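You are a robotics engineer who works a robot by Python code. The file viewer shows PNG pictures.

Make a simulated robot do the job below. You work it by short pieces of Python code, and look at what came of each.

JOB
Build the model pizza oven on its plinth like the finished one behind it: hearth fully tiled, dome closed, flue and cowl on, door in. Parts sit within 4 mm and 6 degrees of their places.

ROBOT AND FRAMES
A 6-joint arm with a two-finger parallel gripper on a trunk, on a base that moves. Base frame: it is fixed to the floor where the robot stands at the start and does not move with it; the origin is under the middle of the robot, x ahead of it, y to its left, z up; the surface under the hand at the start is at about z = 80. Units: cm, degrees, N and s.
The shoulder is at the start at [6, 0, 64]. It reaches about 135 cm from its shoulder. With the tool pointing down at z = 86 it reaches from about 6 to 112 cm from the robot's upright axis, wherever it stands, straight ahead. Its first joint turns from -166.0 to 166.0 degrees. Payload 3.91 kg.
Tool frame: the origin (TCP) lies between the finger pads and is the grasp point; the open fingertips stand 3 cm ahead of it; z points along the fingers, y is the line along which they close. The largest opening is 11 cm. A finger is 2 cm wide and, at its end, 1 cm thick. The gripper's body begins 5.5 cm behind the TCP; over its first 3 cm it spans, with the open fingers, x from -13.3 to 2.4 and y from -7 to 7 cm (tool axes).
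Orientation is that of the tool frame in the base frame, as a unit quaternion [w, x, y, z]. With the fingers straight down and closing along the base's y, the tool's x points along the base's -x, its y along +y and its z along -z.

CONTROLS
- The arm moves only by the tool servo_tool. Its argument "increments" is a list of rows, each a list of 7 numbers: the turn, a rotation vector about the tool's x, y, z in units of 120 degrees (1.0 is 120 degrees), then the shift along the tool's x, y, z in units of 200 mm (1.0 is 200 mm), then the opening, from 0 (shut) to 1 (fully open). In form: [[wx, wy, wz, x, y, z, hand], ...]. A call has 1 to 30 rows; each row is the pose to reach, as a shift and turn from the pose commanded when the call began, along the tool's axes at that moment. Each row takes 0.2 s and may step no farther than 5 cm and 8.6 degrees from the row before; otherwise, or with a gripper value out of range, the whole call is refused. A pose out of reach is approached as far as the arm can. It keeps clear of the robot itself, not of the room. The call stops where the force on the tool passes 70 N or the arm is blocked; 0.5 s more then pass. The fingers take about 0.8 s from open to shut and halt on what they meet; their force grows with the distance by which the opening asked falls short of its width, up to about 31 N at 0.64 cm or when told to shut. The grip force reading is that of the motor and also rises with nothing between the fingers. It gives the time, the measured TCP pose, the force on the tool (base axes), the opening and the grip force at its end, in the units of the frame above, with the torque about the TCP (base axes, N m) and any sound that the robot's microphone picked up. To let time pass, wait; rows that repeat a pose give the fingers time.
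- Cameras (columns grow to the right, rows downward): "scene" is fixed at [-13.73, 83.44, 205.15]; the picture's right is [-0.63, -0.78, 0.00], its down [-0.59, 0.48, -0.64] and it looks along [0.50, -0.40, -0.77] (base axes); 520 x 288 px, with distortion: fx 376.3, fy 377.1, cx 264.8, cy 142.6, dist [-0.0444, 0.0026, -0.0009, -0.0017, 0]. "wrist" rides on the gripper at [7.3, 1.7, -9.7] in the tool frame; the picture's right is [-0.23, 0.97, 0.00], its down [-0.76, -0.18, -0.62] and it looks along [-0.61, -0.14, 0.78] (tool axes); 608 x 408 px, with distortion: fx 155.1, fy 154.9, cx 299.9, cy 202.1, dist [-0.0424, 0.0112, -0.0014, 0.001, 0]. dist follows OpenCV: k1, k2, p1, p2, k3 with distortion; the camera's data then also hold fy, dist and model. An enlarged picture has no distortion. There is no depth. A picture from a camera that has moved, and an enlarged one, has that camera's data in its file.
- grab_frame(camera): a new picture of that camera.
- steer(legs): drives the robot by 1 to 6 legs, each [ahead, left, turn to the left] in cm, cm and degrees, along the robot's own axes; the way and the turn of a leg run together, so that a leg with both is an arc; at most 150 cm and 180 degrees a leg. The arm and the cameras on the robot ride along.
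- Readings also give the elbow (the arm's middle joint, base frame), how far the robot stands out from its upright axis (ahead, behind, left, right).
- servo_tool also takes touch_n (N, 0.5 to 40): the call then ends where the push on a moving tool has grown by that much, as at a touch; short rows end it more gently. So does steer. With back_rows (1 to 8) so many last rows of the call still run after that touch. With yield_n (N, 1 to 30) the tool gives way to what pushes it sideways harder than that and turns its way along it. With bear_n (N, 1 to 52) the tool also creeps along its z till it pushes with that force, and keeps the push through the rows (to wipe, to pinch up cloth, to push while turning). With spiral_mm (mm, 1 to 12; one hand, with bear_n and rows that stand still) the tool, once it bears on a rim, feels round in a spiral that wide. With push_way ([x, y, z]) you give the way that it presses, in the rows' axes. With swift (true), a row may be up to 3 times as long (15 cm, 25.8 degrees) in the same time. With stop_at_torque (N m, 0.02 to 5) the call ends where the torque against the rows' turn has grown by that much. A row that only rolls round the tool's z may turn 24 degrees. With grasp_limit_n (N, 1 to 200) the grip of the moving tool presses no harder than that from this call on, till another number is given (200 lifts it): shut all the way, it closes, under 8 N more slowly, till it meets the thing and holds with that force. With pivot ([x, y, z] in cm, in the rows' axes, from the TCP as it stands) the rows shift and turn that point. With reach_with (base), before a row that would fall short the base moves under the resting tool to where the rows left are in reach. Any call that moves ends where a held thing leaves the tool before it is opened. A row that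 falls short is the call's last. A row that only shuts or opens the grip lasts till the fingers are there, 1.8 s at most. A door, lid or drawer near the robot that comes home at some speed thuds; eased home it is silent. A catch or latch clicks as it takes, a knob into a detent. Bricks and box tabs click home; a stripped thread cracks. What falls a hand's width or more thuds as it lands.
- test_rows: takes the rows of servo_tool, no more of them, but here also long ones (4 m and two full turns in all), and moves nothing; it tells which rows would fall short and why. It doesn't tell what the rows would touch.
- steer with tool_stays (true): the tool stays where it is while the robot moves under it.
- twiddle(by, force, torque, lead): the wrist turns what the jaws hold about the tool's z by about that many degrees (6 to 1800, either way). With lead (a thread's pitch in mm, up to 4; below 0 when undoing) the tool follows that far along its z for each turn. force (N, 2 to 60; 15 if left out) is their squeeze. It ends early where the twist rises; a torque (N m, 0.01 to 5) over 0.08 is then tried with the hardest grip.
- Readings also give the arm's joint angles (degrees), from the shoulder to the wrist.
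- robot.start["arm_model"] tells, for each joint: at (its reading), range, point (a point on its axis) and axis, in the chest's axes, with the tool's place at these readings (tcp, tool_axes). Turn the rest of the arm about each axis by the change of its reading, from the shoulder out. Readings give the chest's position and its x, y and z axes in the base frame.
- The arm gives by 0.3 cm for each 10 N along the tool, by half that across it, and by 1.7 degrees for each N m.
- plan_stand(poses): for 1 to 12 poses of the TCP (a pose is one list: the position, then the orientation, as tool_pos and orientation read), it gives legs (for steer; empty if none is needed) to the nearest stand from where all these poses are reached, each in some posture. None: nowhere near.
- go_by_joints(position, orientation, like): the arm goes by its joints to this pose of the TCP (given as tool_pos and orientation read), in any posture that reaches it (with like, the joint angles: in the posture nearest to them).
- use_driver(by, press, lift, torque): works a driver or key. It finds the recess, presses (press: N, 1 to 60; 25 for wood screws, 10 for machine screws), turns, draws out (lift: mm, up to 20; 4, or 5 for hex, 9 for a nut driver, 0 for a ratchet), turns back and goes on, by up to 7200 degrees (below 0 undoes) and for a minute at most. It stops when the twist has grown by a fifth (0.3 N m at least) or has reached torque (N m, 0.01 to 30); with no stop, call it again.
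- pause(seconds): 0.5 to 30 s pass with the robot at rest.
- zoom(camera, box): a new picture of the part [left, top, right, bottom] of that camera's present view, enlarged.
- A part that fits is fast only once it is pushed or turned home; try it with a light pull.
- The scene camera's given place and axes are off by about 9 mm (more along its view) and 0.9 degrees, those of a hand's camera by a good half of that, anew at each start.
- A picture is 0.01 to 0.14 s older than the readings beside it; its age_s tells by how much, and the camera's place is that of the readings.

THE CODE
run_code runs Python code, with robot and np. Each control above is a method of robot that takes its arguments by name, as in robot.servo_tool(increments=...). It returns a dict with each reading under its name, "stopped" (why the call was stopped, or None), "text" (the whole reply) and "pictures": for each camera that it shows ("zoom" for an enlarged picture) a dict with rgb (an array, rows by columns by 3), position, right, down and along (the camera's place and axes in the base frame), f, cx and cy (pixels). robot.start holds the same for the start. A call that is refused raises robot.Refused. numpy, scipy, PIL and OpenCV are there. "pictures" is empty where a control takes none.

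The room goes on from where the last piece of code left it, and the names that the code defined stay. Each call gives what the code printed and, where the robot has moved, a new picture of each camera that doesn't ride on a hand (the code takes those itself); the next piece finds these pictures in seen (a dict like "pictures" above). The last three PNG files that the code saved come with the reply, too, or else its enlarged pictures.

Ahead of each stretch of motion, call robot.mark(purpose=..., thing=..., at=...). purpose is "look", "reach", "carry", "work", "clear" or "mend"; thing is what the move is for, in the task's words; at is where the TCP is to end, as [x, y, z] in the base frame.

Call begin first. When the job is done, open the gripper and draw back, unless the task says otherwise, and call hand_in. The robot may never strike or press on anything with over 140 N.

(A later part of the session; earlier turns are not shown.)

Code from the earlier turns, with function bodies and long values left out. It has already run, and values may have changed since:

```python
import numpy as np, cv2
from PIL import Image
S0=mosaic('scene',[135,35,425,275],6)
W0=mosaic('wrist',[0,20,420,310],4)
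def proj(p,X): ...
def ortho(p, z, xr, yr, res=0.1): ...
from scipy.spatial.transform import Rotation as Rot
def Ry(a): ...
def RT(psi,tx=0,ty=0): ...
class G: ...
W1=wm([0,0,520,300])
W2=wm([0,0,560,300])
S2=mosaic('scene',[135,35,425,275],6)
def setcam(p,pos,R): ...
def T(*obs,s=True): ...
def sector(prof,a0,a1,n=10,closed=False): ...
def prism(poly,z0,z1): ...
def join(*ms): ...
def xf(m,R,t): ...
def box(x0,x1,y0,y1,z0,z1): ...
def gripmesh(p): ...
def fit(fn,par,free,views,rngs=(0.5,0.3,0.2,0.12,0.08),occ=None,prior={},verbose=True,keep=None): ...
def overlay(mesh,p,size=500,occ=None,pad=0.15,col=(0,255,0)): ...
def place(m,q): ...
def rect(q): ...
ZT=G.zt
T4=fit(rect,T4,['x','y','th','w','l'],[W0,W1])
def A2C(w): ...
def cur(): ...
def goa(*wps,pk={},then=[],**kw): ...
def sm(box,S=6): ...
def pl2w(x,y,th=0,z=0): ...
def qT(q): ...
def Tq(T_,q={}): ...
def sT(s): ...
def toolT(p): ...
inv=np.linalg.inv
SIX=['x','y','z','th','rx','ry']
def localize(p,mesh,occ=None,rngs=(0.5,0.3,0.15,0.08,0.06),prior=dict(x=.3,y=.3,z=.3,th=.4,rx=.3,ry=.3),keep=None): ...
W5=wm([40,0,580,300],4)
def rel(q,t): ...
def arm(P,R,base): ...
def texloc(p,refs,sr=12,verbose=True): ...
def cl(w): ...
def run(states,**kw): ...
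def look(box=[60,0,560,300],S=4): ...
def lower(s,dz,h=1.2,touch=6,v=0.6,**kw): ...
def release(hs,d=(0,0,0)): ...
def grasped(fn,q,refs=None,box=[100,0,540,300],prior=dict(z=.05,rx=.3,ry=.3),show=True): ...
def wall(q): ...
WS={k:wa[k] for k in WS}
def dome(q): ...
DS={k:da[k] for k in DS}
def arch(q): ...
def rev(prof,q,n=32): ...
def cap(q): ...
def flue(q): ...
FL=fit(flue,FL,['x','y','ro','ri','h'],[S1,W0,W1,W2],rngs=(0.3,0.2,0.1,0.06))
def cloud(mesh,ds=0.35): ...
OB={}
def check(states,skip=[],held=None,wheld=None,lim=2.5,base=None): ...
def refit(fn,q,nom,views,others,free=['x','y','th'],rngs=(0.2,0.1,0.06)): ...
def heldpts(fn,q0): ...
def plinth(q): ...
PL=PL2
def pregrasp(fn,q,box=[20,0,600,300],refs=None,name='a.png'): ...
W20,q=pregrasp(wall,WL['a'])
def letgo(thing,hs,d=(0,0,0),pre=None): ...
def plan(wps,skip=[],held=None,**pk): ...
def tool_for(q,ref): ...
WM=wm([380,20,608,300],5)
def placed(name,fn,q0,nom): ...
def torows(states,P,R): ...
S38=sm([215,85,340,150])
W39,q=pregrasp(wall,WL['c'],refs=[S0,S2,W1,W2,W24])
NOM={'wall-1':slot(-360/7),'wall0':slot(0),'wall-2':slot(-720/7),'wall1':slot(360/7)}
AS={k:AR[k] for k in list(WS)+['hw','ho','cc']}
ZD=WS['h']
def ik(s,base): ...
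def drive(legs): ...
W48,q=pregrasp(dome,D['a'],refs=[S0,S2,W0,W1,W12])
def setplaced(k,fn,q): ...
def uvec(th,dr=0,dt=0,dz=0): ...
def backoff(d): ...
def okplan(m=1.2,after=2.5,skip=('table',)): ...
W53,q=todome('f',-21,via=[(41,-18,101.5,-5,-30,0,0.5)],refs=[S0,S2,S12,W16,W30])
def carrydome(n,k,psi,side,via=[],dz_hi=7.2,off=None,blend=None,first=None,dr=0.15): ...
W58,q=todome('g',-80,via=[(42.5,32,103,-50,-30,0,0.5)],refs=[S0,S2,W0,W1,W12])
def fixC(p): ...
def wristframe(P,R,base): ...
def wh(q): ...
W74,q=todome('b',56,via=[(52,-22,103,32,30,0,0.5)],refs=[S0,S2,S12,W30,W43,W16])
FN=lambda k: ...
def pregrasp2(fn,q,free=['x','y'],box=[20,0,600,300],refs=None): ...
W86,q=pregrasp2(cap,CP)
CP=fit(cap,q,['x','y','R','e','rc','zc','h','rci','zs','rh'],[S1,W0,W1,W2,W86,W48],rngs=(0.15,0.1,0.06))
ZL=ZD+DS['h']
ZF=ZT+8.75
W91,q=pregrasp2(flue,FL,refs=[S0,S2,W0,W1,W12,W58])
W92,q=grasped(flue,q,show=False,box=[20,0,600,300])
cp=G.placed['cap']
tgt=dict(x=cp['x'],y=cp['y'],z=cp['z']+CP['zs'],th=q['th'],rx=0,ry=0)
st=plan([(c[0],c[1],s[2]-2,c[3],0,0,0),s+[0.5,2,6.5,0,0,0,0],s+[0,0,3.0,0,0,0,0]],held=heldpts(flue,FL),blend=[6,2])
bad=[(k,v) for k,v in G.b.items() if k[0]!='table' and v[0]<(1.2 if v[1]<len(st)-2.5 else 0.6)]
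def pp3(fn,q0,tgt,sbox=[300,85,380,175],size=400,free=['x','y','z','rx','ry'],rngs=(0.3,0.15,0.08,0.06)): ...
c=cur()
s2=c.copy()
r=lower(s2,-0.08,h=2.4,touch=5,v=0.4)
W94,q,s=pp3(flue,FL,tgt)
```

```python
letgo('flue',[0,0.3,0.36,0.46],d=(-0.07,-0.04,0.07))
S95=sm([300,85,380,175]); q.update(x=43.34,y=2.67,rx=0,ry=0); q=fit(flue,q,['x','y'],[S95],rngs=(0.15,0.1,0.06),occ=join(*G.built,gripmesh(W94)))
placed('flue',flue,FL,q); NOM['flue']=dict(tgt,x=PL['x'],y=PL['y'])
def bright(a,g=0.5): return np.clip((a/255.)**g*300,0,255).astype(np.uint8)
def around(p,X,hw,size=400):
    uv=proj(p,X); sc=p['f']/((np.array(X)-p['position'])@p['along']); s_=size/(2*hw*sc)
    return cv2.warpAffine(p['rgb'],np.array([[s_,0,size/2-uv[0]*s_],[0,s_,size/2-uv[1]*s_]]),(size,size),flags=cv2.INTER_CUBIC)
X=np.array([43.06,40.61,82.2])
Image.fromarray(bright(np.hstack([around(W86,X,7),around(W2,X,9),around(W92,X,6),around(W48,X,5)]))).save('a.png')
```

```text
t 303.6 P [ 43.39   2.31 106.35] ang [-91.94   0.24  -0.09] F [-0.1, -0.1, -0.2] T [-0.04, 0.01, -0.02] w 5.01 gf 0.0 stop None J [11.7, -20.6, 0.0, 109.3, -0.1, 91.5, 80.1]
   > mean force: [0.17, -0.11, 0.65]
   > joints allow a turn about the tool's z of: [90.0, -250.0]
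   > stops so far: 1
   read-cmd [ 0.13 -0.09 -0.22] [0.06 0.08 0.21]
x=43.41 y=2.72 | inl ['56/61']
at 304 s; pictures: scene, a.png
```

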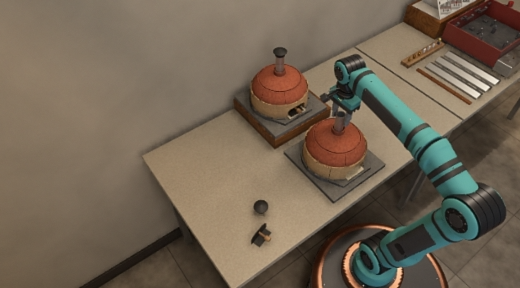

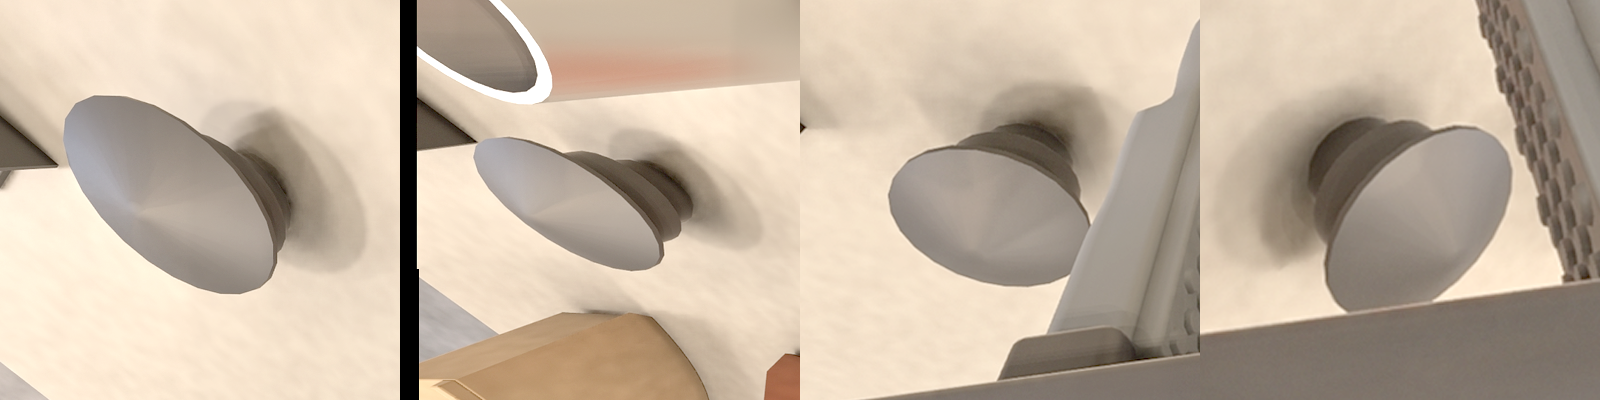

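```python
def cowl(q): return rev([(0.02,0),(q['r1'],0),(q['r1'],q['z1']),(q['r2'],q['z1']),(q['r2'],q['z2']),(q['r3'],q['z2']),(q['r3'],q['z3']),(q['R'],q['z3']),(q['R'],q['z3']+q['e']),(0.02,q['h'])],q,24)
CW=dict(x=43.06,y=40.61,z=ZT,th=0,rx=0,ry=0,r1=1.3,z1=1.2,r2=1.85,z2=1.7,r3=1.6,z3=3.0,R=2.85,e=0.15,h=4.4)
vs=[S0,W0,W1,W2,W86,W92,W48,W91]
CW=fit(cowl,CW,['x','y','R','z3','h'],vs,rngs=(0.3,0.2,0.1),keep=lambda X,p:X[:,2]>ZT+2.6)
CW=fit(cowl,CW,['x','y','r1','z1','r2','z2','r3','z3','R','e','h'],vs,rngs=(0.25,0.15,0.1,0.06),prior={k:0.3 for k in CW})
def ov(mesh,p,size=400,**k):
    p2=dict(p); p2['rgb']=bright(p['rgb'],0.6); return overlay(mesh,p2,size,**k)
top=np.hstack([ov(cowl(CW),p) for p in(W86,W2,W92,W48)])
def cylx(r,x0,x1,z,n=16): return xf(sector([(0.01,x0),(r,x0),(r,x1),(0.01,x1)],0,360,n,True),Ry(90),[0,0,z])
def door(q):
    w,h,c,t=q['w'],q['h'],q['c'],q['t']
    pl=xf(prism([(-w,0),(w,0),(w,h-c),(w-c,h),(-w+c,h),(-w,h-c)],-t,0),np.array([[0,0,1],[1,0,0],[0,1,0.]]),[0,0,0])
    return place(join(pl,box(-q['fl'],-t,-q['fw'],q['fw'],0,q['ft']),cylx(q['rs'],-q['k0'],-t,q['zk']),cylx(q['rk'],-q['k1'],-q['k0'],q['zk'])),q)
f1=T((S0,781,1295),(W0,1426,158),s=False)[0]; f2=T((S0,852,1208),(W0,1261,268),s=False)[0]; print(f1,f2)
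d=f1-f2; th=np.degrees(np.arctan2(d[1],d[0]))-90; u=np.array([np.cos(np.radians(th)),np.sin(np.radians(th))]); c0=(f1+f2)[:2]/2+3.7*u
DR=dict(x=c0[0],y=c0[1],z=ZT,th=th,rx=0,ry=0,w=4.3,h=4.6,c=1.0,t=0.3,fl=3.7,fw=3.5,ft=0.25,rs=0.45,rk=1.0,k0=3.4,k1=5.4,zk=2.8)
bot=np.hstack([ov(door(DR),p) for p in(S0,W0,W58,W92)])
Image.fromarray(np.vstack([top,bot])).save('a.png')
```

```text
x=43.21 y=40.51 R=2.79 z3=3.01 h=4.40(±1.00) | inl ['66/72', '68/68', '62/70', '69/72', '66/72', '16/44', '41/43', '32/36']
x=43.21 y=40.51 r1=1.25 z1=1.37 r2=1.98 z2=2.00 r3=1.81 z3=2.98 R=2.79 e=0.19 h=4.40(±0.30) | inl ['72/80', '68/68', '64/70', '103/119', '87/93', '30/67', '68/81', '42/47']
[32.17 50.05 80.46] [33.8  43.34 80.38]
at 304 s; pictures: a.png
```

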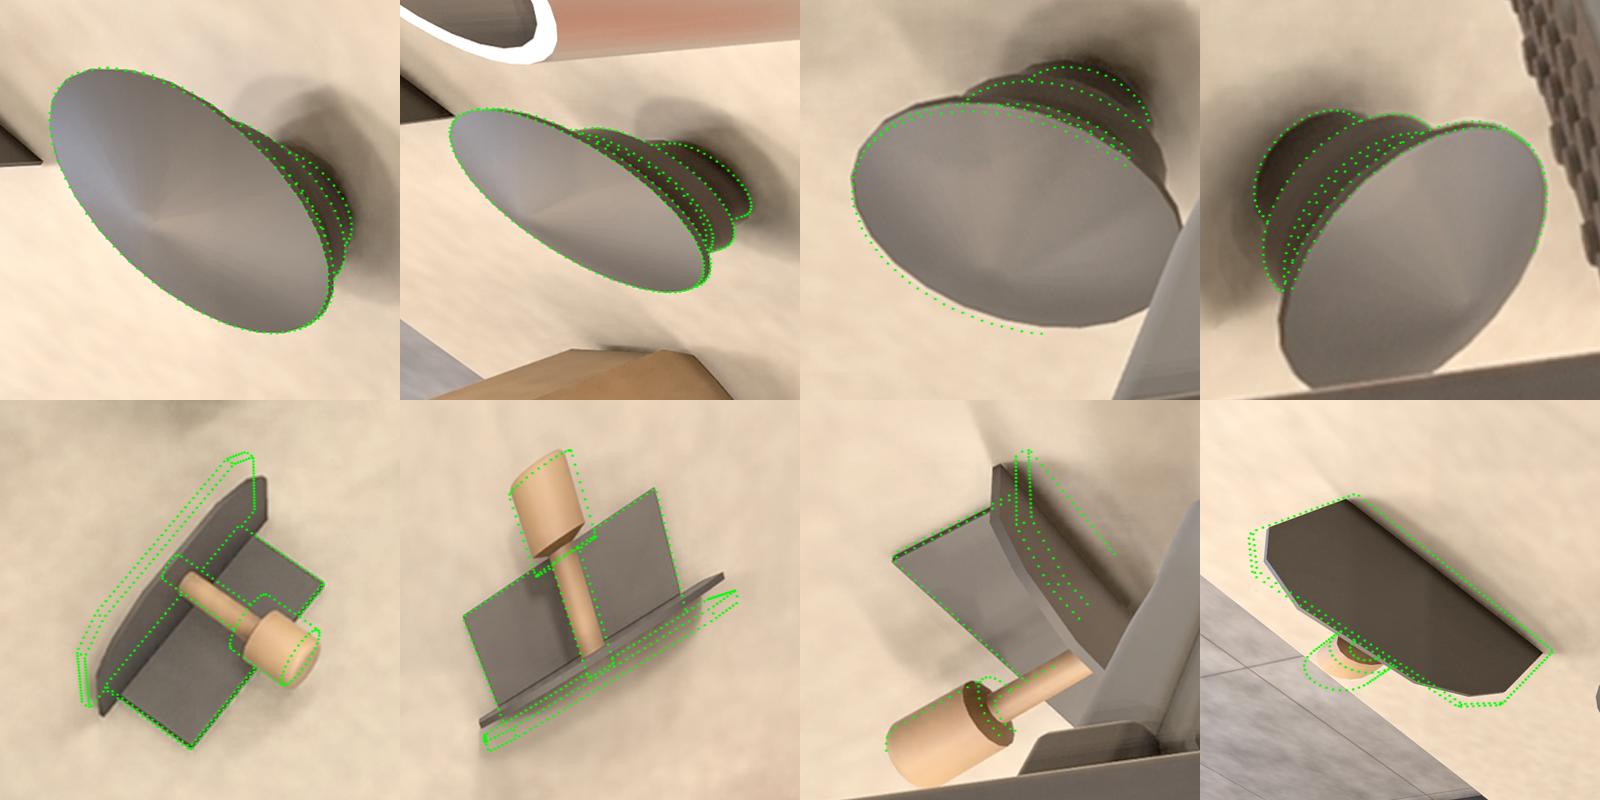

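```python
C_=(G.off.copy(),G.aoff.copy()); texloc(W92,[S0,S2,W0,W1,W91]); G.off,G.aoff=C_
def door(q):
    w,t=q['w'],q['t']; half=[(w,0),(w,q['h1']),(q['w2'],q['h2']),(q['w3'],q['h3'])]
    poly=half+[(-a,b) for a,b in half[::-1]]
    pl=xf(prism(poly,-t,0),np.array([[0,0,1],[1,0,0],[0,1,0.]]),[0,0,0])
    return place(join(pl,box(-q['fl'],-t,-q['fw'],q['fw'],0,q['ft']),cylx(q['rs'],-q['k0'],-t,q['zk']),cylx(q['rk'],-q['k1'],-q['k0'],q['zk'])),q)
DR.update(w=4.25,h1=3.0,w2=3.3,h2=3.9,w3=1.2,h3=4.3,t=0.25,fl=3.6,k0=3.5,k1=5.6,zk=2.6,rk=0.95); DR['x']-=0.1
for k in('h','c'): DR.pop(k,None)
dv=[S0,W0,W58,W91,W92]
fr=['x','y','th','w','h1','w2','h2','w3','h3','t','fl','fw','ft','rs','rk','k0','k1','zk']
DR=fit(door,DR,fr,dv,rngs=(0.4,0.3,0.2,0.15,0.1,0.06),prior={k:0.4 for k in fr[3:]})
Image.fromarray(np.hstack([ov(door(DR),p) for p in(S0,W0,W58,W92)])).save('a.png')
```

```text
tex 987 986 corr [-0.06 -0.09  0.05 -0.13 -0.03  0.02] tool [55.18 45.45 88.96] [-91.98  -0.03  -0.13] read-act [0.19 0.06 0.09]
x=36.12 y=47.45 th=13.71 w=4.23 h1=2.93 w2=3.48 h2=3.90 w3=2.13 h3=4.52 t=0.19 fl=3.28 fw=3.50 ft=0.18 rs=0.40 rk=0.88 k0=3.17 k1=5.10 zk=2.37 | inl ['184/228', '140/199', '57/104', '116/142', '106/126']
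at 304 s; pictures: a.png
```

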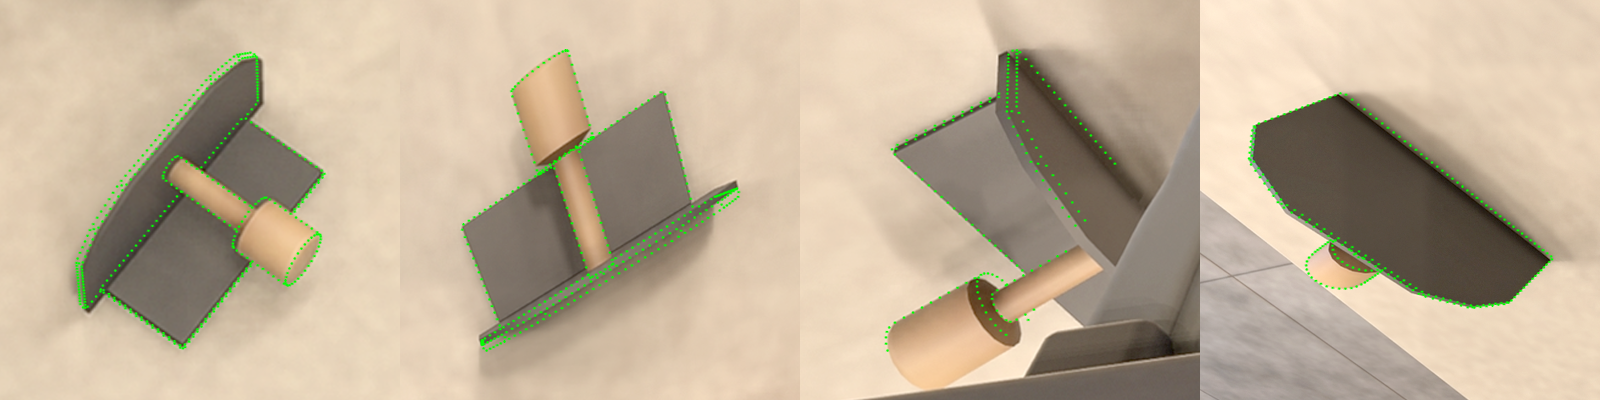

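```python
OB['door']=cloud(door(DR)); OB['cowl']=cloud(cowl(CW))
ZK=ZT+5.0; q=dict(CW)
robot.mark(purpose='reach',thing='cowl',at=[float(q['x']),float(q['y']),float(ZK)])
c=cur()
st=plan([(c[0],c[1],113,c[3],0,0,0.5),(43.2,32,109,-92,0,0,0.68),(q['x'],q['y'],98,-92,0,0,0.7),(q['x'],q['y'],89.5,-92,0,0,0.7)],blend=[2.5,6,3])
bad=[(k,v) for k,v in G.b.items() if v[0]<(1.2 if v[1]>3 else 0.5)]; assert not bad,bad
r=run(st)
W96,q=pregrasp2(cowl,CW,refs=[S0,S2,W0,W1,W91,W58])
b=check([A2C((q['x'],q['y'],89,-92,0,0,0.68)),A2C((q['x'],q['y'],ZK,-92,0,0,0.64))])
```

```text
17 rows; near: p_flue-fing 0.66@0.0
t 307.8 P [43.26 40.13 89.37] ang [-92.27  -0.25  -0.24] F [0.2, -0.3, -0.2] T [-0.03, 0.02, -0.01] w 7.71 gf 0.0 stop None J [-39.2, -9.9, 0.0, 118.6, -0.3, 71.1, 131.5]
   > joints allow a turn about the tool's z of: [40.0, -300.0]
   > stops so far: 1
   read-cmd [ 0.12 -0.21 -0.29] [-0.02 -0.2  -0.13]
tex 440 435 corr [ 0.05 -0.06  0.1   0.08 -0.08 -0.07] tool [43.27 40.3  89.38] [-92.2   -0.15  -0.21] read-act [-0.01 -0.17 -0.01]
x=43.21 y=40.51 | inl ['60/66']
moved [-0. -0.]
2 rows; near: cowl-fing 0.73@1.0, table-hand 2.0@1.0, door-fing 2.09@1.0
at 308 s; pictures: scene, a.png
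```

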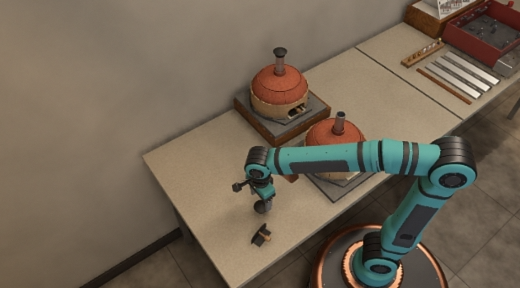

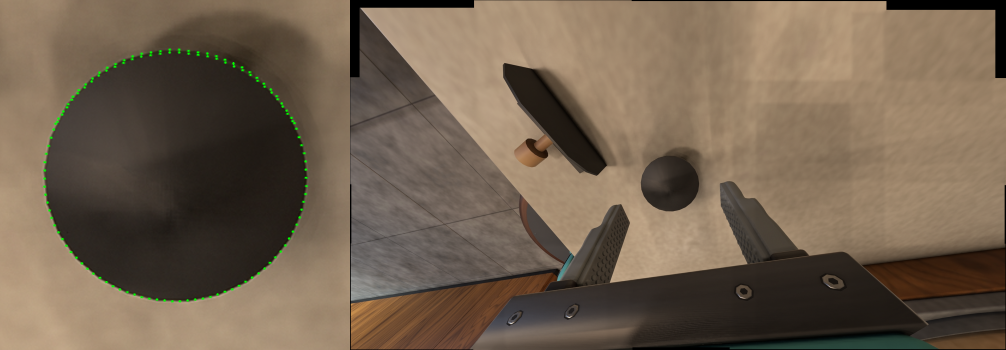

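```python
r=goa((q['x'],q['y'],ZK+2.5,-92.2,0,0,0.66),(q['x'],q['y'],ZK,-92.2,0,0,0.62),pk=dict(vmax=2,blend=1))
W97=look([20,0,600,300]); texloc(W97,[S0,S2,W0,W1,W91,W96],sr=6)
q=fit(cowl,CW,['x','y'],[W97],rngs=(0.2,0.1,0.06)); print((inv(toolT(W97))@qT(q))[:3,3])
DR=fit(door,DR,fr,[S0,W0,W91,W92,W96,W97,W58],rngs=(0.3,0.2,0.15,0.1,0.06),prior={k:0.4 for k in fr[3:]})
Image.fromarray(np.hstack([ov(door(DR),p,350) for p in(S0,W0,W96,W97)])).save('a.png')
```

```text
t 309.4 P [43.27 40.65 85.25] ang [-92.27   0.16  -0.17] F [-0.4, 0.0, -0.5] T [0.01, 0.0, 0.02] w 6.83 gf 0.0 stop None J [-39.5, -8.6, 0.0, 121.8, 0.0, 66.8, 131.5]
   > joints allow a turn about the tool's z of: [40.0, -300.0]
   > stops so far: 1
   read-cmd [ 0.19  0.1  -0.18] [-0.02  0.06 -0.27]
tex 349 347 corr [-0.05 -0.09  0.03 -0.07  0.01  0.  ] tool [43.14 40.59 85.3 ] [-92.18   0.23  -0.08] read-act [ 0.13  0.06 -0.05]
x=43.22 y=40.51 | inl ['62/66']
[-0.07  0.1   5.15]
x=35.94 y=47.41 th=13.75 w=4.27 h1=2.89 w2=3.40 h2=3.96 w3=2.20 h3=4.52 t=-0.00 fl=3.10 fw=3.48 ft=0.24 rs=0.40 rk=0.88 k0=2.99 k1=4.89 zk=2.38 | inl ['205/233', '159/213', '186/234', '186/222', '200/265', '183/239', '113/131']
at 309 s; pictures: scene, a.png
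```

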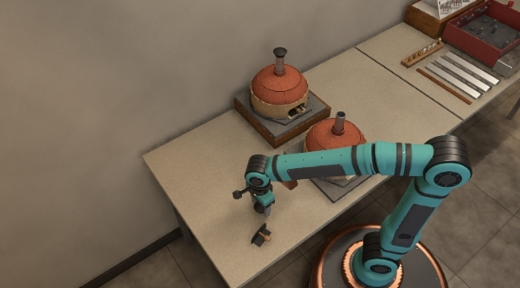

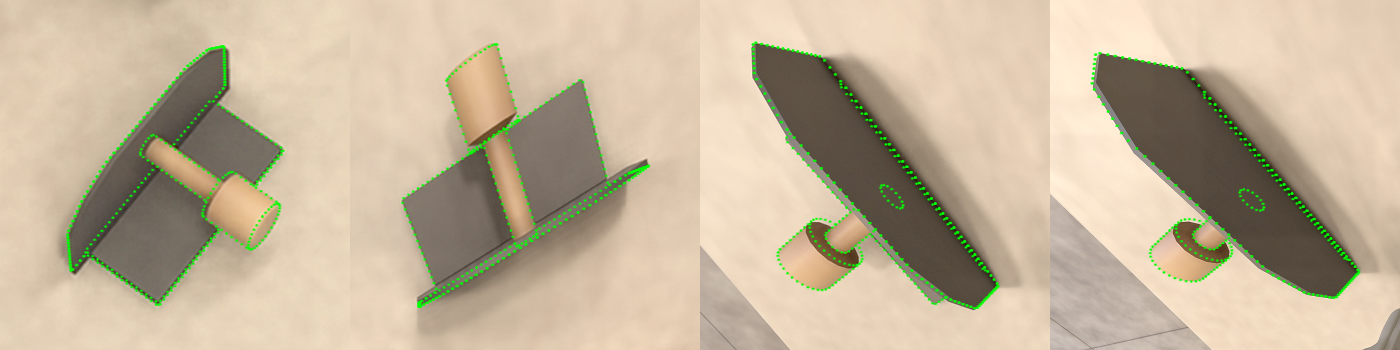

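```python
DR.update(t=0.28,k0=3.3,k1=4.9)
DR=fit(door,DR,fr,[S0,W0,W91,W92,W96,W97,W58],rngs=(0.15,0.12,0.1,0.06),prior={k:0.15 for k in fr[3:]})
r=run(release([0.57,0.535,0.5,0.46,0.42,0]))
W98,q=grasped(cowl,q,prior=dict(z=.1,rx=2,ry=2,th=.01))
S98=sm([235,170,290,225]); q=fit(cowl,q,['x','y','z','rx','ry'],[S98,W98],rngs=(0.15,0.1,0.06),occ=gripmesh(W98))
Image.fromarray(np.hstack([ov(door(DR),p,300) for p in(S0,W0,W96)]+[ov(cowl(q),S98,300,pad=0.5)])).save('a.png')
```

```text
x=35.94 y=47.41 th=13.80 w=4.27 h1=2.80 w2=3.35 h2=3.94 w3=2.17 h3=4.52 t=0.20 fl=3.09 fw=3.48 ft=0.25 rs=0.40 rk=0.89 k0=3.20 k1=4.88 zk=2.38 | inl ['190/221', '183/195', '121/138', '109/122', '143/168', '125/143', '97/105']
t 311.0 P [43.26 40.67 85.29] ang [-92.27   0.24  -0.09] F [-1.2, 0.9, 1.2] T [-0.02, 0.02, -0.02] w 5.46 gf 30.5 stop None J [-39.4, -8.5, 0.0, 121.8, 0.2, 66.9, 131.4]
   > mean force: [-0.1, -0.02, 0.24]
   > joints allow a turn about the tool's z of: [40.0, -300.0]
   > stops so far: 1
   read-cmd [ 0.18  0.12 -0.14] [-0.02  0.14 -0.19]
x=43.15 y=40.43 z=80.08 th=5.22 rx=-0.62 ry=-0.39 | inl ['64/68']
H [-0.15  0.04  5.23] [ 0.13  0.99  0.01  0.99 -0.13 -0.01 -0.01  0.01 -1.  ]
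x=43.17 y=40.44 z=80.09 rx=-0.67 ry=-0.63 | inl ['35/40', '63/68']
at 311 s; pictures: scene, g.png, a.png
```

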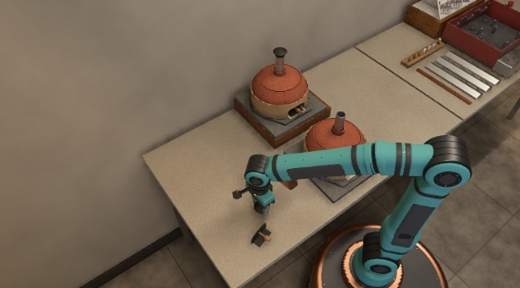

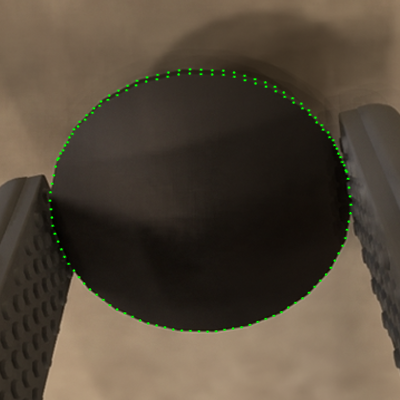

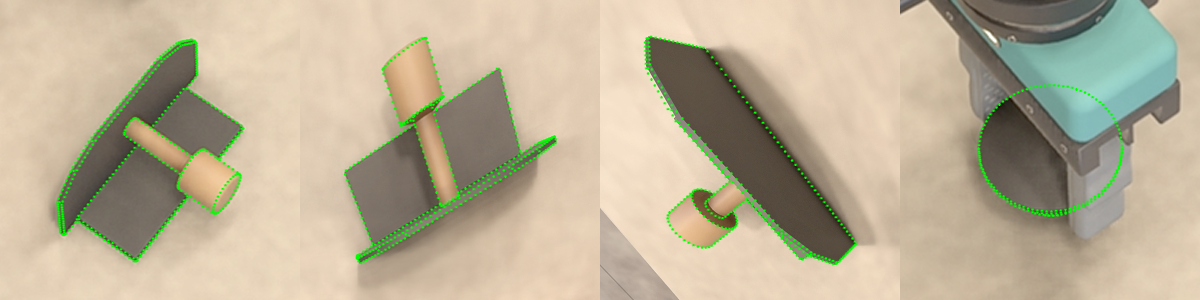

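```python
del OB['cowl']; fl=G.placed['flue']
tgt=dict(x=fl['x'],y=fl['y'],z=fl['z']+FL['h']-CW['z1'],th=q['th'],rx=0,ry=0); s=tool_for(tgt,-92); s[4:6]=0
s[:3]=np.array([tgt['x'],tgt['y'],tgt['z']])-RT(*s[3:6])@G.H[:3,3]
robot.mark(purpose='carry',thing='cowl',at=[float(v) for v in s[:3]])
G.aoff*=0; G.off=np.array([0.04,0.12,-0.25]); c=cur()
st=plan([(c[0],c[1],s[2]-3,c[3],0,0,0),s+[0,2,6,0,0,0,0],s+[0,0,2.4,0,0,0,0]],held=heldpts(cowl,CW),blend=[8,2])
bad=[(k,v) for k,v in G.b.items() if k[0]!='table' and v[0]<(1.2 if v[1]<len(st)-2.5 else 0.6)]; assert not bad,bad
r=run(st)
W99,q,s=pp3(cowl,CW,tgt,sbox=[300,75,380,165])
```

```text
18 rows; near: p_flue-held 1.06@17.0, table-hand 2.02@0.0, door-fing 2.38@0.0
t 315.5 P [ 43.39   2.89 112.75] ang [-92.27   0.16  -0.  ] F [-0.2, 0.2, 0.4] T [-0.02, 0.0, -0.02] w 5.46 gf 30.3 stop None J [11.0, -19.6, 0.0, 101.8, 0.0, 98.0, 81.1]
   > joints allow a turn about the tool's z of: [90.0, -250.0]
   > stops so far: 1
   read-cmd [ 0.06  0.14 -0.28] [-0.09  0.16 -0.  ]
x=43.36 y=2.74 z=112.86 th=-0.08 rx=0.01 ry=-0.22 | inl ['1143/1213']
tool [ 43.38   3.   112.7 ] [-92.1    0.22  -0.02] off [ 0.05  0.25 -0.33] [ 0.08  0.22 -0.02] read-act [ 0.01 -0.11  0.05]
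x=43.41 y=2.92 z=107.54 rx=0.05 ry=-0.45 | inl ['62/68', '57/76']
error in part axes [ 0.02  0.2   2.39  0.09  0.05 -0.45]
in-hand change [0.02 0.07 0.07] [ 0.6  -0.04 -0.  ]
target tool [ 43.42   2.81 110.31 -92.18   0.66  -0.12   0.  ] now [ 43.38   3.   112.7  -92.1    0.22  -0.02   0.  ]
at 316 s; pictures: scene, a.png
```

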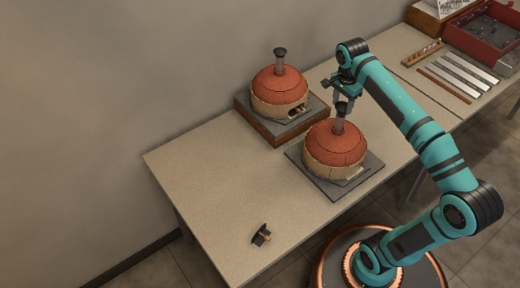

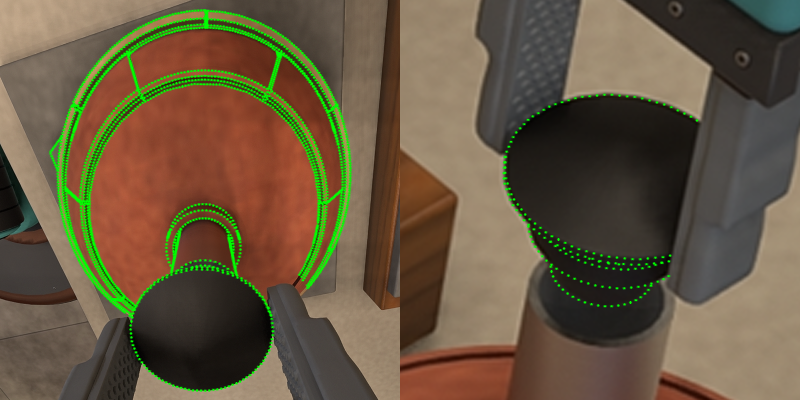

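```python
f2=fit(flue,G.placed['flue'],['x','y'],[G.S,W99],rngs=(0.15,0.1,0.06),occ=join(G.built[-2],cowl(q),gripmesh(W99)))
c=cur(); s2=c.copy(); s2[0]+=0.7*(f2['x']-q['x']); s2[1]+=0.7*(f2['y']-q['y']); s2[2]=s[2]; print(s2-c)
r=lower(s2,-0.08,h=1.9,touch=3.5,v=0.35)
W100,q,s=pp3(cowl,CW,tgt,sbox=[300,75,380,165])
if r['stopped']: fixC(W100)
```

```text
x=43.41 y=2.72 | inl ['72/77', '51/53']
[ 0.   -0.14 -2.39  0.    0.    0.    0.  ]
t 317.8 P [ 43.5    2.63 110.38] ang [-92.27   0.16  -0.  ] F [0.8, 0.3, 2.0] T [0.04, 0.01, -0.01] w 5.46 gf 30.6 stop None J [11.3, -20.0, 0.0, 104.6, 0.0, 95.5, 80.7]
   > joints allow a turn about the tool's z of: [90.0, -250.0]
   > stops so far: 1
   read-cmd [ 0.16  0.02 -0.18] [-0.09  0.16 -0.  ]
x=43.34 y=2.94 z=110.18 th=-0.10 rx=-0.00 ry=-0.05 | inl ['1066/1142']
tool [ 43.43   2.8  110.29] [-92.     0.27  -0.01] off [ 0.1   0.18 -0.27] [ 0.18  0.27 -0.01] read-act [ 0.07 -0.17  0.09]
x=43.44 y=2.72 z=105.13 rx=0.23 ry=-0.24 | inl ['62/68', '47/66']
error in part axes [ 0.04 -0.01 -0.02  0.19  0.23 -0.24]
in-hand change [-0.01  0.01 -0.  ] [ 0.18  0.16 -0.  ]
target tool [ 43.41   2.82 110.31 -92.19   0.47  -0.27   0.  ] now [ 43.43   2.8  110.29 -92.     0.27  -0.01   0.  ]
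at 318 s; pictures: scene, a.png
```

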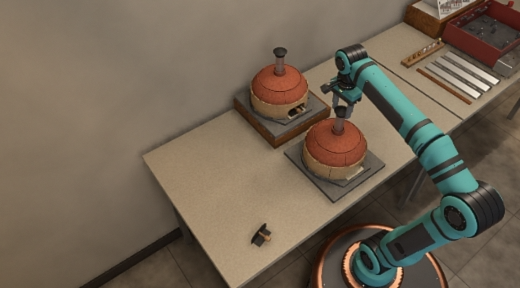

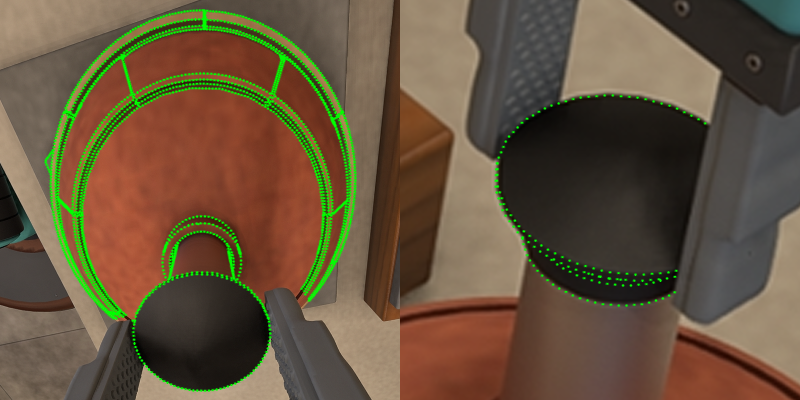

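```python
letgo('cowl',[0.46,0.53,0.62],d=(0,0,0.02))
placed('cowl',cowl,CW,dict(tgt)); NOM['cowl']=dict(tgt,x=PL['x'],y=PL['y'])
Z0=dict(x=0,y=0,z=0,th=0,rx=0,ry=0)
def loc(fn,q0,x,y,z,th): return fn(dict(q0,x=x,y=y,z=z,th=th,rx=0,ry=0))
def ring(fn,q0,a,r,z): return loc(fn,q0,r*np.cos(np.radians(a)),r*np.sin(np.radians(a)),z,a)
OVN=join(plinth(dict(PL,**Z0)),loc(rect,T4,-10.05,0,-PL['d'],0),ring(arch,AS,180,10.5,0),*[ring(wall,WS,k*360/7,10.5,0) for k in range(-2,3)],*[ring(dome,DS,180+k*360/7,9,ZD) for k in range(7)],loc(cap,CP,0,0,ZL,0))
ZH=-PL['d']+1.53
MQ=dict(x=77.9,y=2.3,z=89.35,th=-2.4,rx=0,ry=0)
dm=lambda q: place(loc(door,DR,q['dx'],q['dy'],ZH+q['dz'],q['dth']),q)
MQ.update(dx=-9.0,dy=0,dz=0,dth=0)
MQ=fit(lambda q:place(OVN,q),MQ,['x','y','z','th'],[S0,S38,WM,W53,W39],rngs=(0.4,0.2,0.1,0.06),occ=dm(MQ))
MQ=fit(dm,MQ,['dx','dy'],[S0,S38,WM],rngs=(0.6,0.4,0.2,0.1),occ=place(OVN,MQ))
MQ=fit(dm,MQ,['dx','dy','dz','dth'],[S0,S38,WM],rngs=(0.15,0.1,0.06),occ=place(OVN,MQ))
Image.fromarray(np.hstack([ov(dm(MQ),p,500,occ=place(OVN,MQ),pad=0.3) for p in(S0,WM)]+[ov(place(OVN,MQ),WM,500,occ=dm(MQ),pad=0.0)])).save('a.png')
```

```text
t 319.1 P [ 43.41   2.61 110.38] ang [-92.27   0.16  -0.  ] F [-0.4, -0.2, 0.3] T [0.05, 0.01, 0.01] w 6.81 gf 0.0 stop None J [11.3, -20.0, 0.0, 104.8, 0.0, 95.4, 80.7]
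   > mean force: [-0.03, -0.33, 0.39]
   > joints allow a turn about the tool's z of: [90.0, -250.0]
   > stops so far: 1
   read-cmd [ 0.07 -0.   -0.2 ] [-0.09  0.16 -0.  ]
x=77.90 y=2.31 z=89.33 th=-2.30 | inl ['1640/2015', '1286/1511', '92/196', '717/880', '104/139']
dx=-9.48 dy=-0.02 | inl ['99/116', '83/116', '114/134']
dx=-9.47 dy=-0.04 dz=-0.01 dth=-0.34(±0.05) | inl ['105/116', '84/116', '118/136']
at 319 s; pictures: scene, a.png
```

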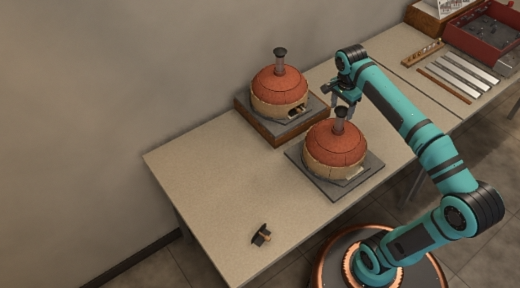

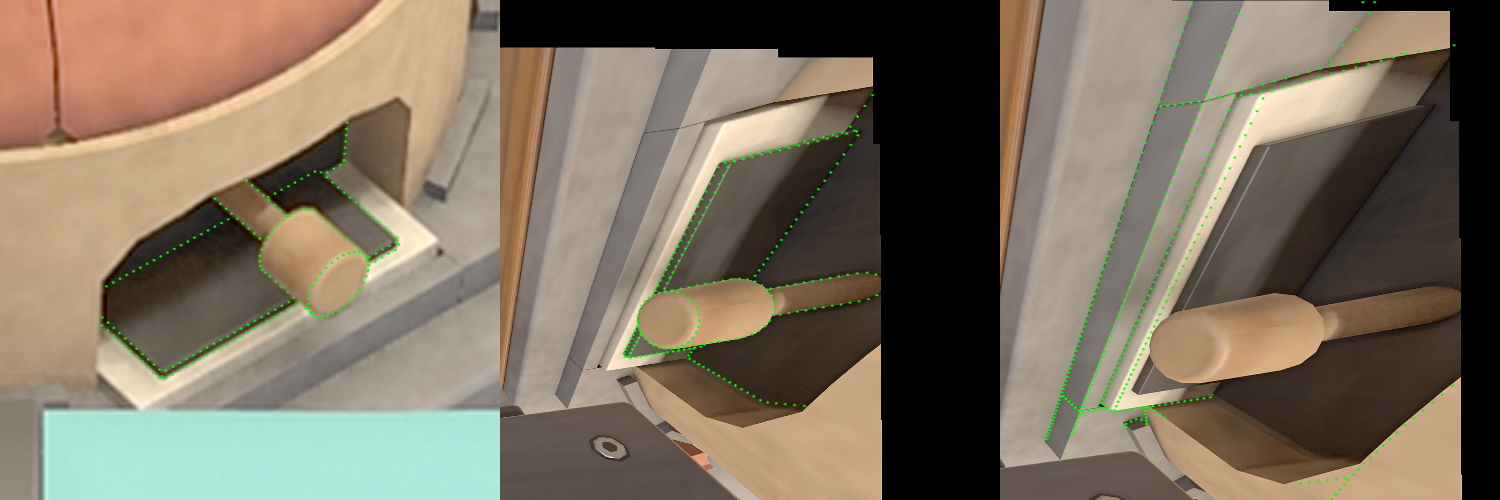

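```python
def kgrasp(q,back=0,h=0.35,t=30.0):
    u=np.array([np.cos(np.radians(q['th'])),np.sin(np.radians(q['th'])),0]); K=np.array([q['x'],q['y'],q['z']+DR['zk']])-4.1*u
    P=K+(2.0+back)*(-np.sin(np.radians(t))*u+np.cos(np.radians(t))*np.array([0,0,1])); return np.r_[P,q['th'],0,-t,h]
for b_ in((0.25,10.2),(-10,10.2)):
    for s_ in(kgrasp(DR),kgrasp(pl2w(-13.5,0,0,ZH)),kgrasp(pl2w(-9.47,0,0,ZH)),kgrasp(pl2w(-9.47,0,0,ZH),8)):
        print(b_,s_[:3],ik(s_,b_),arm(s_[:3],RT(*s_[3:6]),b_)[1])
b=check([A2C(kgrasp(pl2w(-13.5,0,0,ZH+0.1))),A2C(kgrasp(pl2w(-9.47,0,0,ZH)))],lim=4,skip=['door'])
b=check([A2C(kgrasp(DR,5)),A2C(kgrasp(DR))],lim=4)
ims=[]
for p in(W20,W48,W5,W74):
    a=ortho(p,0,(-130,50),(-90,110),0.5); a=bright(a,0.7); cv2.circle(a,(int((110-10)/0.5),int(50/0.5)),120,(0,255,0),1); ims.append(a)
Image.fromarray(np.hstack(ims)).save('a.png')
```

```text
(0.25, 10.2) [30.99 46.2  84.26] [-66.49 -18.62   0.   134.39 -31.64  49.56  70.41] [  0.3   -3.3  121.54]
(0.25, 10.2) [24.71  3.42 87.79] [ 37.53 -53.15   0.   145.53  18.74  63.51 -39.97] [-29.02  37.45 103.32]
(0.25, 10.2) [28.73  3.25 87.79] [ 27.78 -48.33   0.   144.47  14.76  57.09 -30.49] [-30.04  29.52 106.91]
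(0.25, 10.2) [24.74  3.42 94.72] [ 37.42 -52.23   0.   138.09  17.81  69.67 -37.63] [-28.56  37.01 104.02]
(-10, 10.2) [30.99 46.2  84.26] [-53.53 -13.11   0.   130.14 -28.31  42.64  57.31] [ -9.44   2.91 122.7 ]
(-10, 10.2) [24.71  3.42 87.79] [ 18.71 -40.74   0.   142.18  10.52  49.96 -21.06] [-37.19  21.61 111.94]
(-10, 10.2) [28.73  3.25 87.79] [ 15.92 -35.75   0.   140.21   9.21  46.51 -18.16] [-33.58  18.77 114.81]
(-10, 10.2) [24.74  3.42 94.72] [ 18.67 -41.15   0.   135.08   9.53  57.35 -19.39] [-37.52  21.71 111.69]
2 rows; near: p_arch-fing 1.14@1.0, plinth-fing 1.37@1.0, p_d0-box 1.8@1.0, p_cap-box 2.03@1.0, p_d-1-box 2.26@1.0, p_d-6-box 2.27@1.0, p_d0-fing 2.66@1.0
2 rows; near: table-hand 0.99@1.0, door-fing 1.04@1.0
at 319 s; pictures: a.png
```

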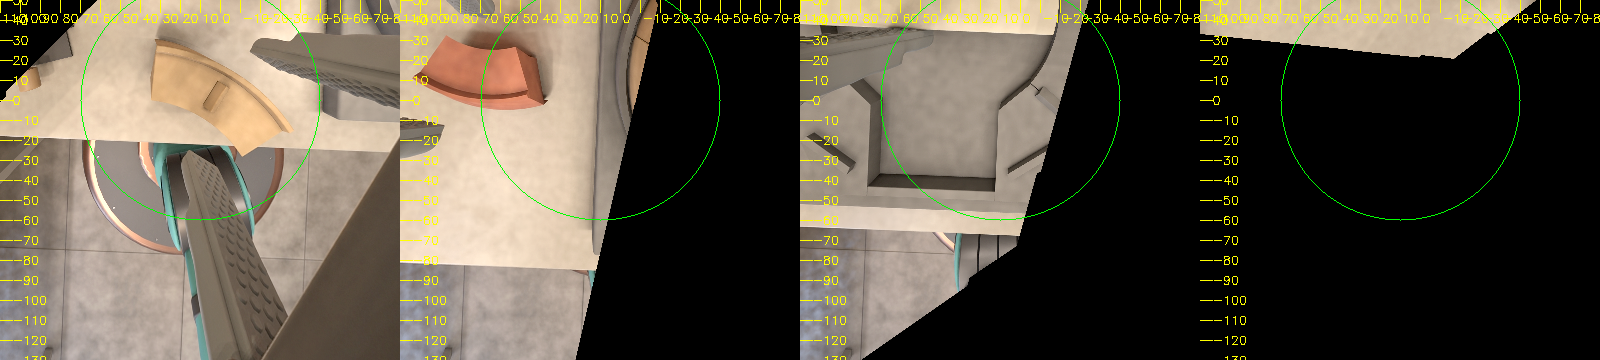

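```python
OB['door']=cloud(door(DR))
c=cur(); robot.mark(purpose='clear',thing='cowl',at=[float(c[0]),float(c[1]),115.5])
r=goa((c[0],c[1],115.5,c[3],0,0,0.6),quiet=True)
g=kgrasp(DR); robot.mark(purpose='reach',thing='door',at=[float(v) for v in g[:3]])
r=drive([[-12,0,0]])
st=plan([(29,28,108,-30,0,-15,0.45),kgrasp(DR,10,0.4),kgrasp(DR,5,0.4)],blend=[8,2]); okplan()
txt=robot.test_rows(increments=torows(st,G.C[:3],RT(*G.C[3:6])))['text']; assert 'every row' in txt,txt
r=run(st)
W101,q=pregrasp(door,DR,refs=[S0,S2,W0,W58,W91,W96])
DR=fit(door,q,fr,[S0,W0,W91,W92,W96,W97,W58,W101],rngs=(0.15,0.1,0.06),prior={k:0.15 for k in fr[3:]})
```

```text
t 321.7 P [ 32.04   2.71 115.46] ang [-92.27  -0.16   0.  ] F [-0.2, -0.2, -1.0] T [0.01, 0.0, 0.03] w 6.65 gf 0.1 stop None J [11.4, -19.1, 0.0, 98.6, 0.1, 100.2, 80.7]
   > stops so far: 1
[-11.75, 10.15, -0.0]
18 rows; near: 
t 325.8 P [28.48 45.27 88.37] ang [ 13.64   0.12 -30.21] F [0.1, 0.9, -0.1] T [0.01, 0.01, -0.01] w 4.36 gf 0.0 stop None J [-53.8, -16.2, 0.0, 127.9, -26.2, 47.3, 54.4]
   > joints allow a turn about the tool's z of: [110.0, -220.0]
   > stops so far: 1
   read-cmd [-0.13 -0.13 -0.22] [-0.15  0.12 -0.21]
tex 1294 1241 corr [ 0.1   0.05  0.06 -0.15  0.    0.13] tool [28.65 45.39 88.52] [ 13.73   0.07 -30.25] read-act [-0.17 -0.12 -0.15]
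x=35.97 y=47.42 th=13.77 | inl ['152/177']
moved [ 0.03  0.01 -0.02]
x=35.94 y=47.41 th=13.80 w=4.27 h1=2.79 w2=3.52 h2=3.74 w3=2.09 h3=4.52 t=0.20 fl=3.09 fw=3.48 ft=0.26 rs=0.40 rk=0.89 k0=3.19 k1=4.86 zk=2.38 | inl ['192/221', '185/195', '123/139', '110/122', '157/168', '129/143', '98/105', '158/176']
at 326 s; pictures: scene, a.png
```

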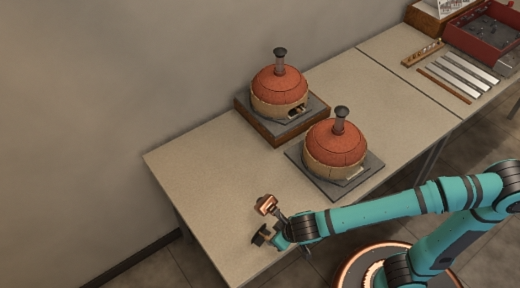

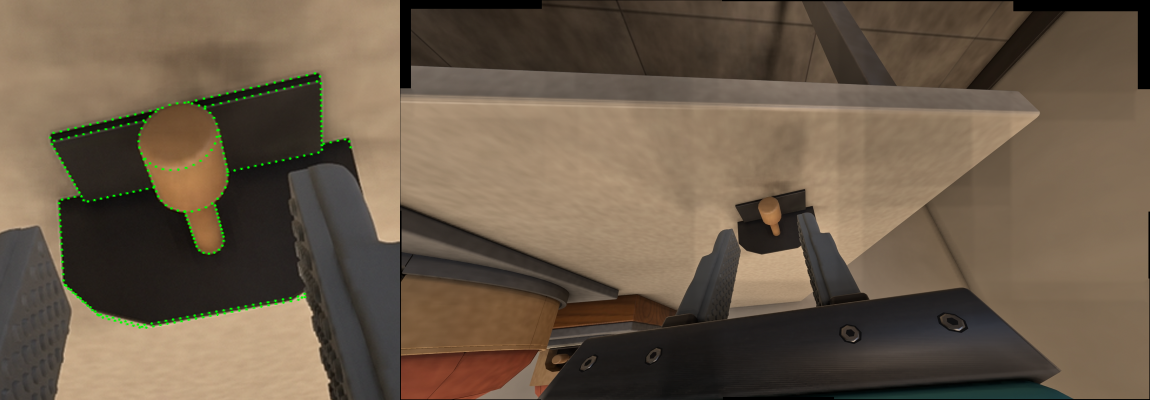

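```python
S101=sm([295,85,385,195]); 
for k in('cap','flue','cowl'):
    fn={'cap':cap,'flue':flue,'cowl':cowl}[k]; i=5+list(G.placed).index(k); print(k,end=' ')
    G.placed[k]=refit(fn,G.placed[k],NOM[k],[S101],G.built[:i]+G.built[i+1:],free=['x','y']); G.built[i]=fn(G.placed[k])
q=dict(DR); g=kgrasp(q,0,0.3)
st=plan([kgrasp(q,2.5,0.34),g],vmax=2,blend=1); assert min(v[0] for v in G.b.values())>0.4
st=np.vstack([st]+[np.r_[st[-1][:6],x] for x in [0.22,0.18,0.14,0.08,0]]); r=run(st)
W102,q=grasped(door,q,prior=dict(z=.1,rx=1,ry=1)); del OB['door']
assert 1.35<G.w<1.9
tgt=pl2w(-9.47,0,0,ZH); s=tool_for(tgt,0); sp=tool_for(pl2w(-13.6,0,0,ZH+0.45),0); sa=tool_for(pl2w(-17,1,0,ZH+2.0),0)
robot.mark(purpose='carry',thing='door',at=[float(v) for v in s[:3]])
G.aoff*=0; G.off=G.off+np.array([0,0.12,0]); c=cur(); up=c+[-2,-1,7,-1,0,0,0]; up[6]=0
st=plan([up,(21.5,20,91.5,4,0,-30,0),sa,sp],held=heldpts(door,DR),blend=[3,6,1.5])
print(robot.test_rows(increments=torows(st,G.C[:3],RT(*G.C[3:6])))['text'],[ik(s_,G.base)[3].round(0) for s_ in st[::2]])
```

```text
cap error in part axes [ 0.07 -0.02  0.    0.    0.    0.  ]
flue error in part axes [ 0.3  -0.3   0.14  0.25  0.    0.  ]
cowl error in part axes [0.15 0.03 0.   0.   0.   0.  ]
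6 rows; near: door-fing 0.76@5.0, table-hand 0.99@5.0
t 329.5 P [30.85 46.07 84.39] ang [ 13.73   0.23 -29.98] F [-0.6, 1.1, 0.2] T [-0.02, -0.04, 0.03] w 1.69 gf 28.2 stop None J [-52.0, -12.5, 0.0, 129.4, -27.5, 42.1, 55.2]
   > mean force: [-0.09, 0.28, 0.58]
   > joints allow a turn about the tool's z of: [110.0, -220.0]
   > stops so far: 1
   read-cmd [-0.1  -0.14  0.06] [-0.14  0.3  -0.22]
x=36.09 y=47.45 z=80.02 th=13.38 rx=0.22 ry=-0.29 | inl ['87/95']
H [-2.43 -0.01  6.3 ] [-0.87 -0.01 -0.5  -0.01  1.   -0.    0.5   0.   -0.87]
15 rows; near: plinth-held 0.82@14.0, table-hand 0.99@0.0, p_arch-held 1.19@14.0
every row is in reach [np.float64(128.0), np.float64(127.0), np.float64(132.0), np.float64(136.0), np.float64(139.0), np.float64(140.0), np.float64(141.0)]
at 330 s; pictures: scene, g.png
```

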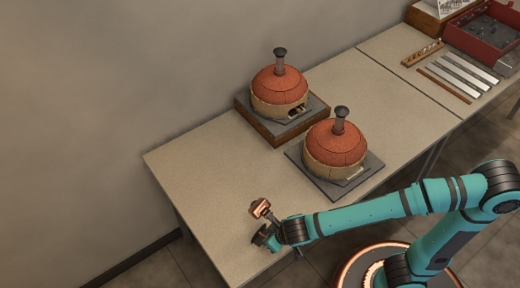

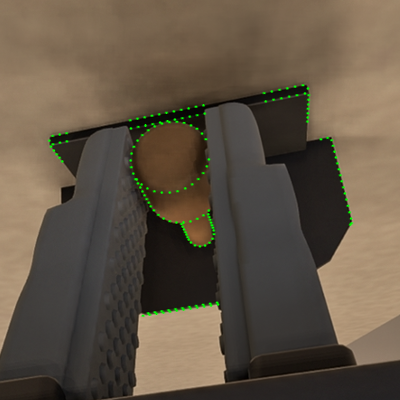

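```python
setplaced('flue',flue,dict(x=43.41,y=2.72))
r=run(st)
W103,q,s=pp3(door,DR,tgt,sbox=[325,150,385,205],free=SIX,rngs=(0.5,0.3,0.15,0.08,0.06),size=500)
```

```text
t 334.1 P [24.49  3.15 88.47] ang [ -2.06   0.16 -29.91] F [0.6, -0.1, -1.3] T [0.01, 0.04, -0.02] w 1.69 gf 28.1 stop None J [18.4, -38.9, 0.0, 140.8, 10.5, 49.7, -21.3]
   > joints allow a turn about the tool's z of: [190.0, -150.0]
   > stops so far: 1
   read-cmd [ 0.05 -0.16 -0.  ] [-0.08 -0.05 -0.2 ]
x=24.41 y=3.42 z=88.27 th=-0.05 rx=-0.05 ry=0.04 | inl ['361/383']
tool [24.54  3.41 88.54] [ -1.93   0.16 -29.74] off [0.11 0.1  0.06] [ 0.05 -0.05 -0.04] read-act [-0.05 -0.26 -0.07]
x=29.75 y=3.23 z=84.26 th=-2.31 rx=0.15 ry=0.24 | inl ['85/95', '150/167']
error in part axes [-4.08  0.02  0.58  0.09  0.15  0.24]
in-hand change [-0.02  0.01 -0.01] [0.09 0.27 0.04]
target tool [ 28.61   3.24  87.94  -2.02   0.31 -29.98   0.  ] now [ 24.54   3.41  88.54  -1.93   0.16 -29.74   0.  ]
at 334 s; pictures: scene, a.png
```

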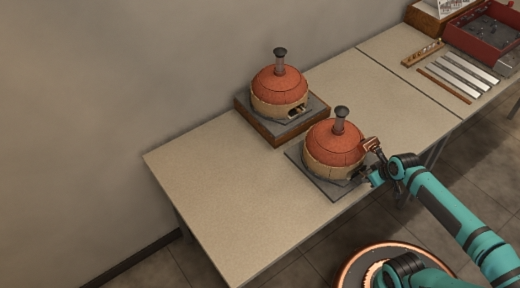

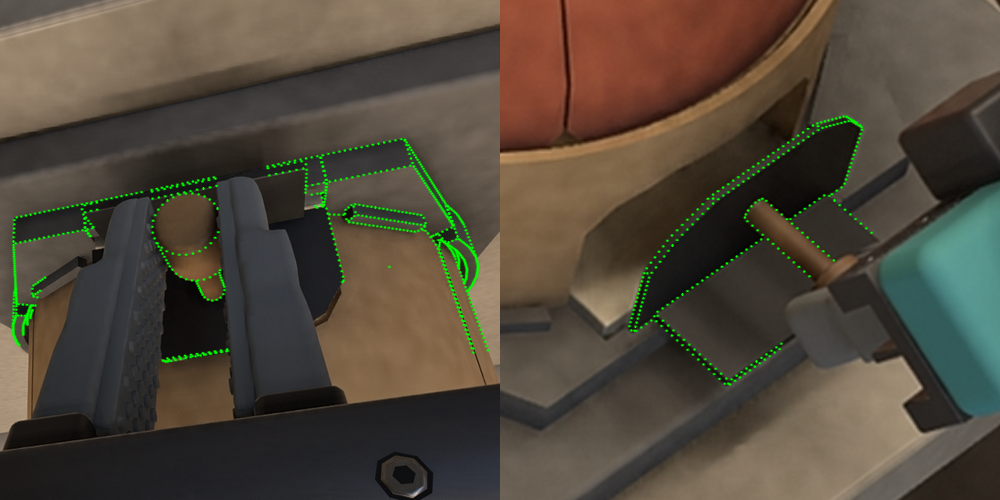

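```python
r=goa(tool_for(pl2w(-13.15,0,0,ZH+0.25),0),tool_for(pl2w(-12.75,0,0,ZH+0.12),0),pk=dict(vmax=0.3,blend=0.15),touch_n=3)
W104,q,s=pp3(door,DR,tgt,sbox=[325,150,385,205],free=SIX,size=400)
if r['stopped']: fixC(W104)
```

```text
t 335.4 P [25.16  3.27 87.86] ang [ -1.87   0.33 -30.16] F [0.2, -0.2, -1.7] T [0.01, 0.05, -0.01] w 1.69 gf 28.3 stop None J [17.7, -38.1, 0.0, 141.0, 10.2, 48.2, -20.8]
   > joints allow a turn about the tool's z of: [190.0, -150.0]
   > stops so far: 1
   read-cmd [-0.06 -0.01 -0.13] [ 0.2  -0.04 -0.22]
x=25.39 y=3.38 z=88.05 th=-0.13 rx=0.16 ry=0.11 | inl ['399/424']
tool [25.26  3.38 88.07] [ -1.89   0.46 -30.09] off [0.04 0.1  0.07] [ 0.18  0.1  -0.15] read-act [-0.1  -0.11 -0.21]
x=30.48 y=3.17 z=83.83 th=-2.28 rx=-0.22 ry=-0.11 | inl ['89/95', '156/166']
error in part axes [-3.35 -0.01  0.15  0.12 -0.22 -0.11]
in-hand change [-0.02 -0.    0.01] [-0.07  0.   -0.01]
target tool [ 28.62   3.24  87.92  -2.01   0.24 -29.98   0.  ] now [ 25.26   3.38  88.07  -1.89   0.46 -30.09   0.  ]
at 335 s; pictures: scene, a.png
```

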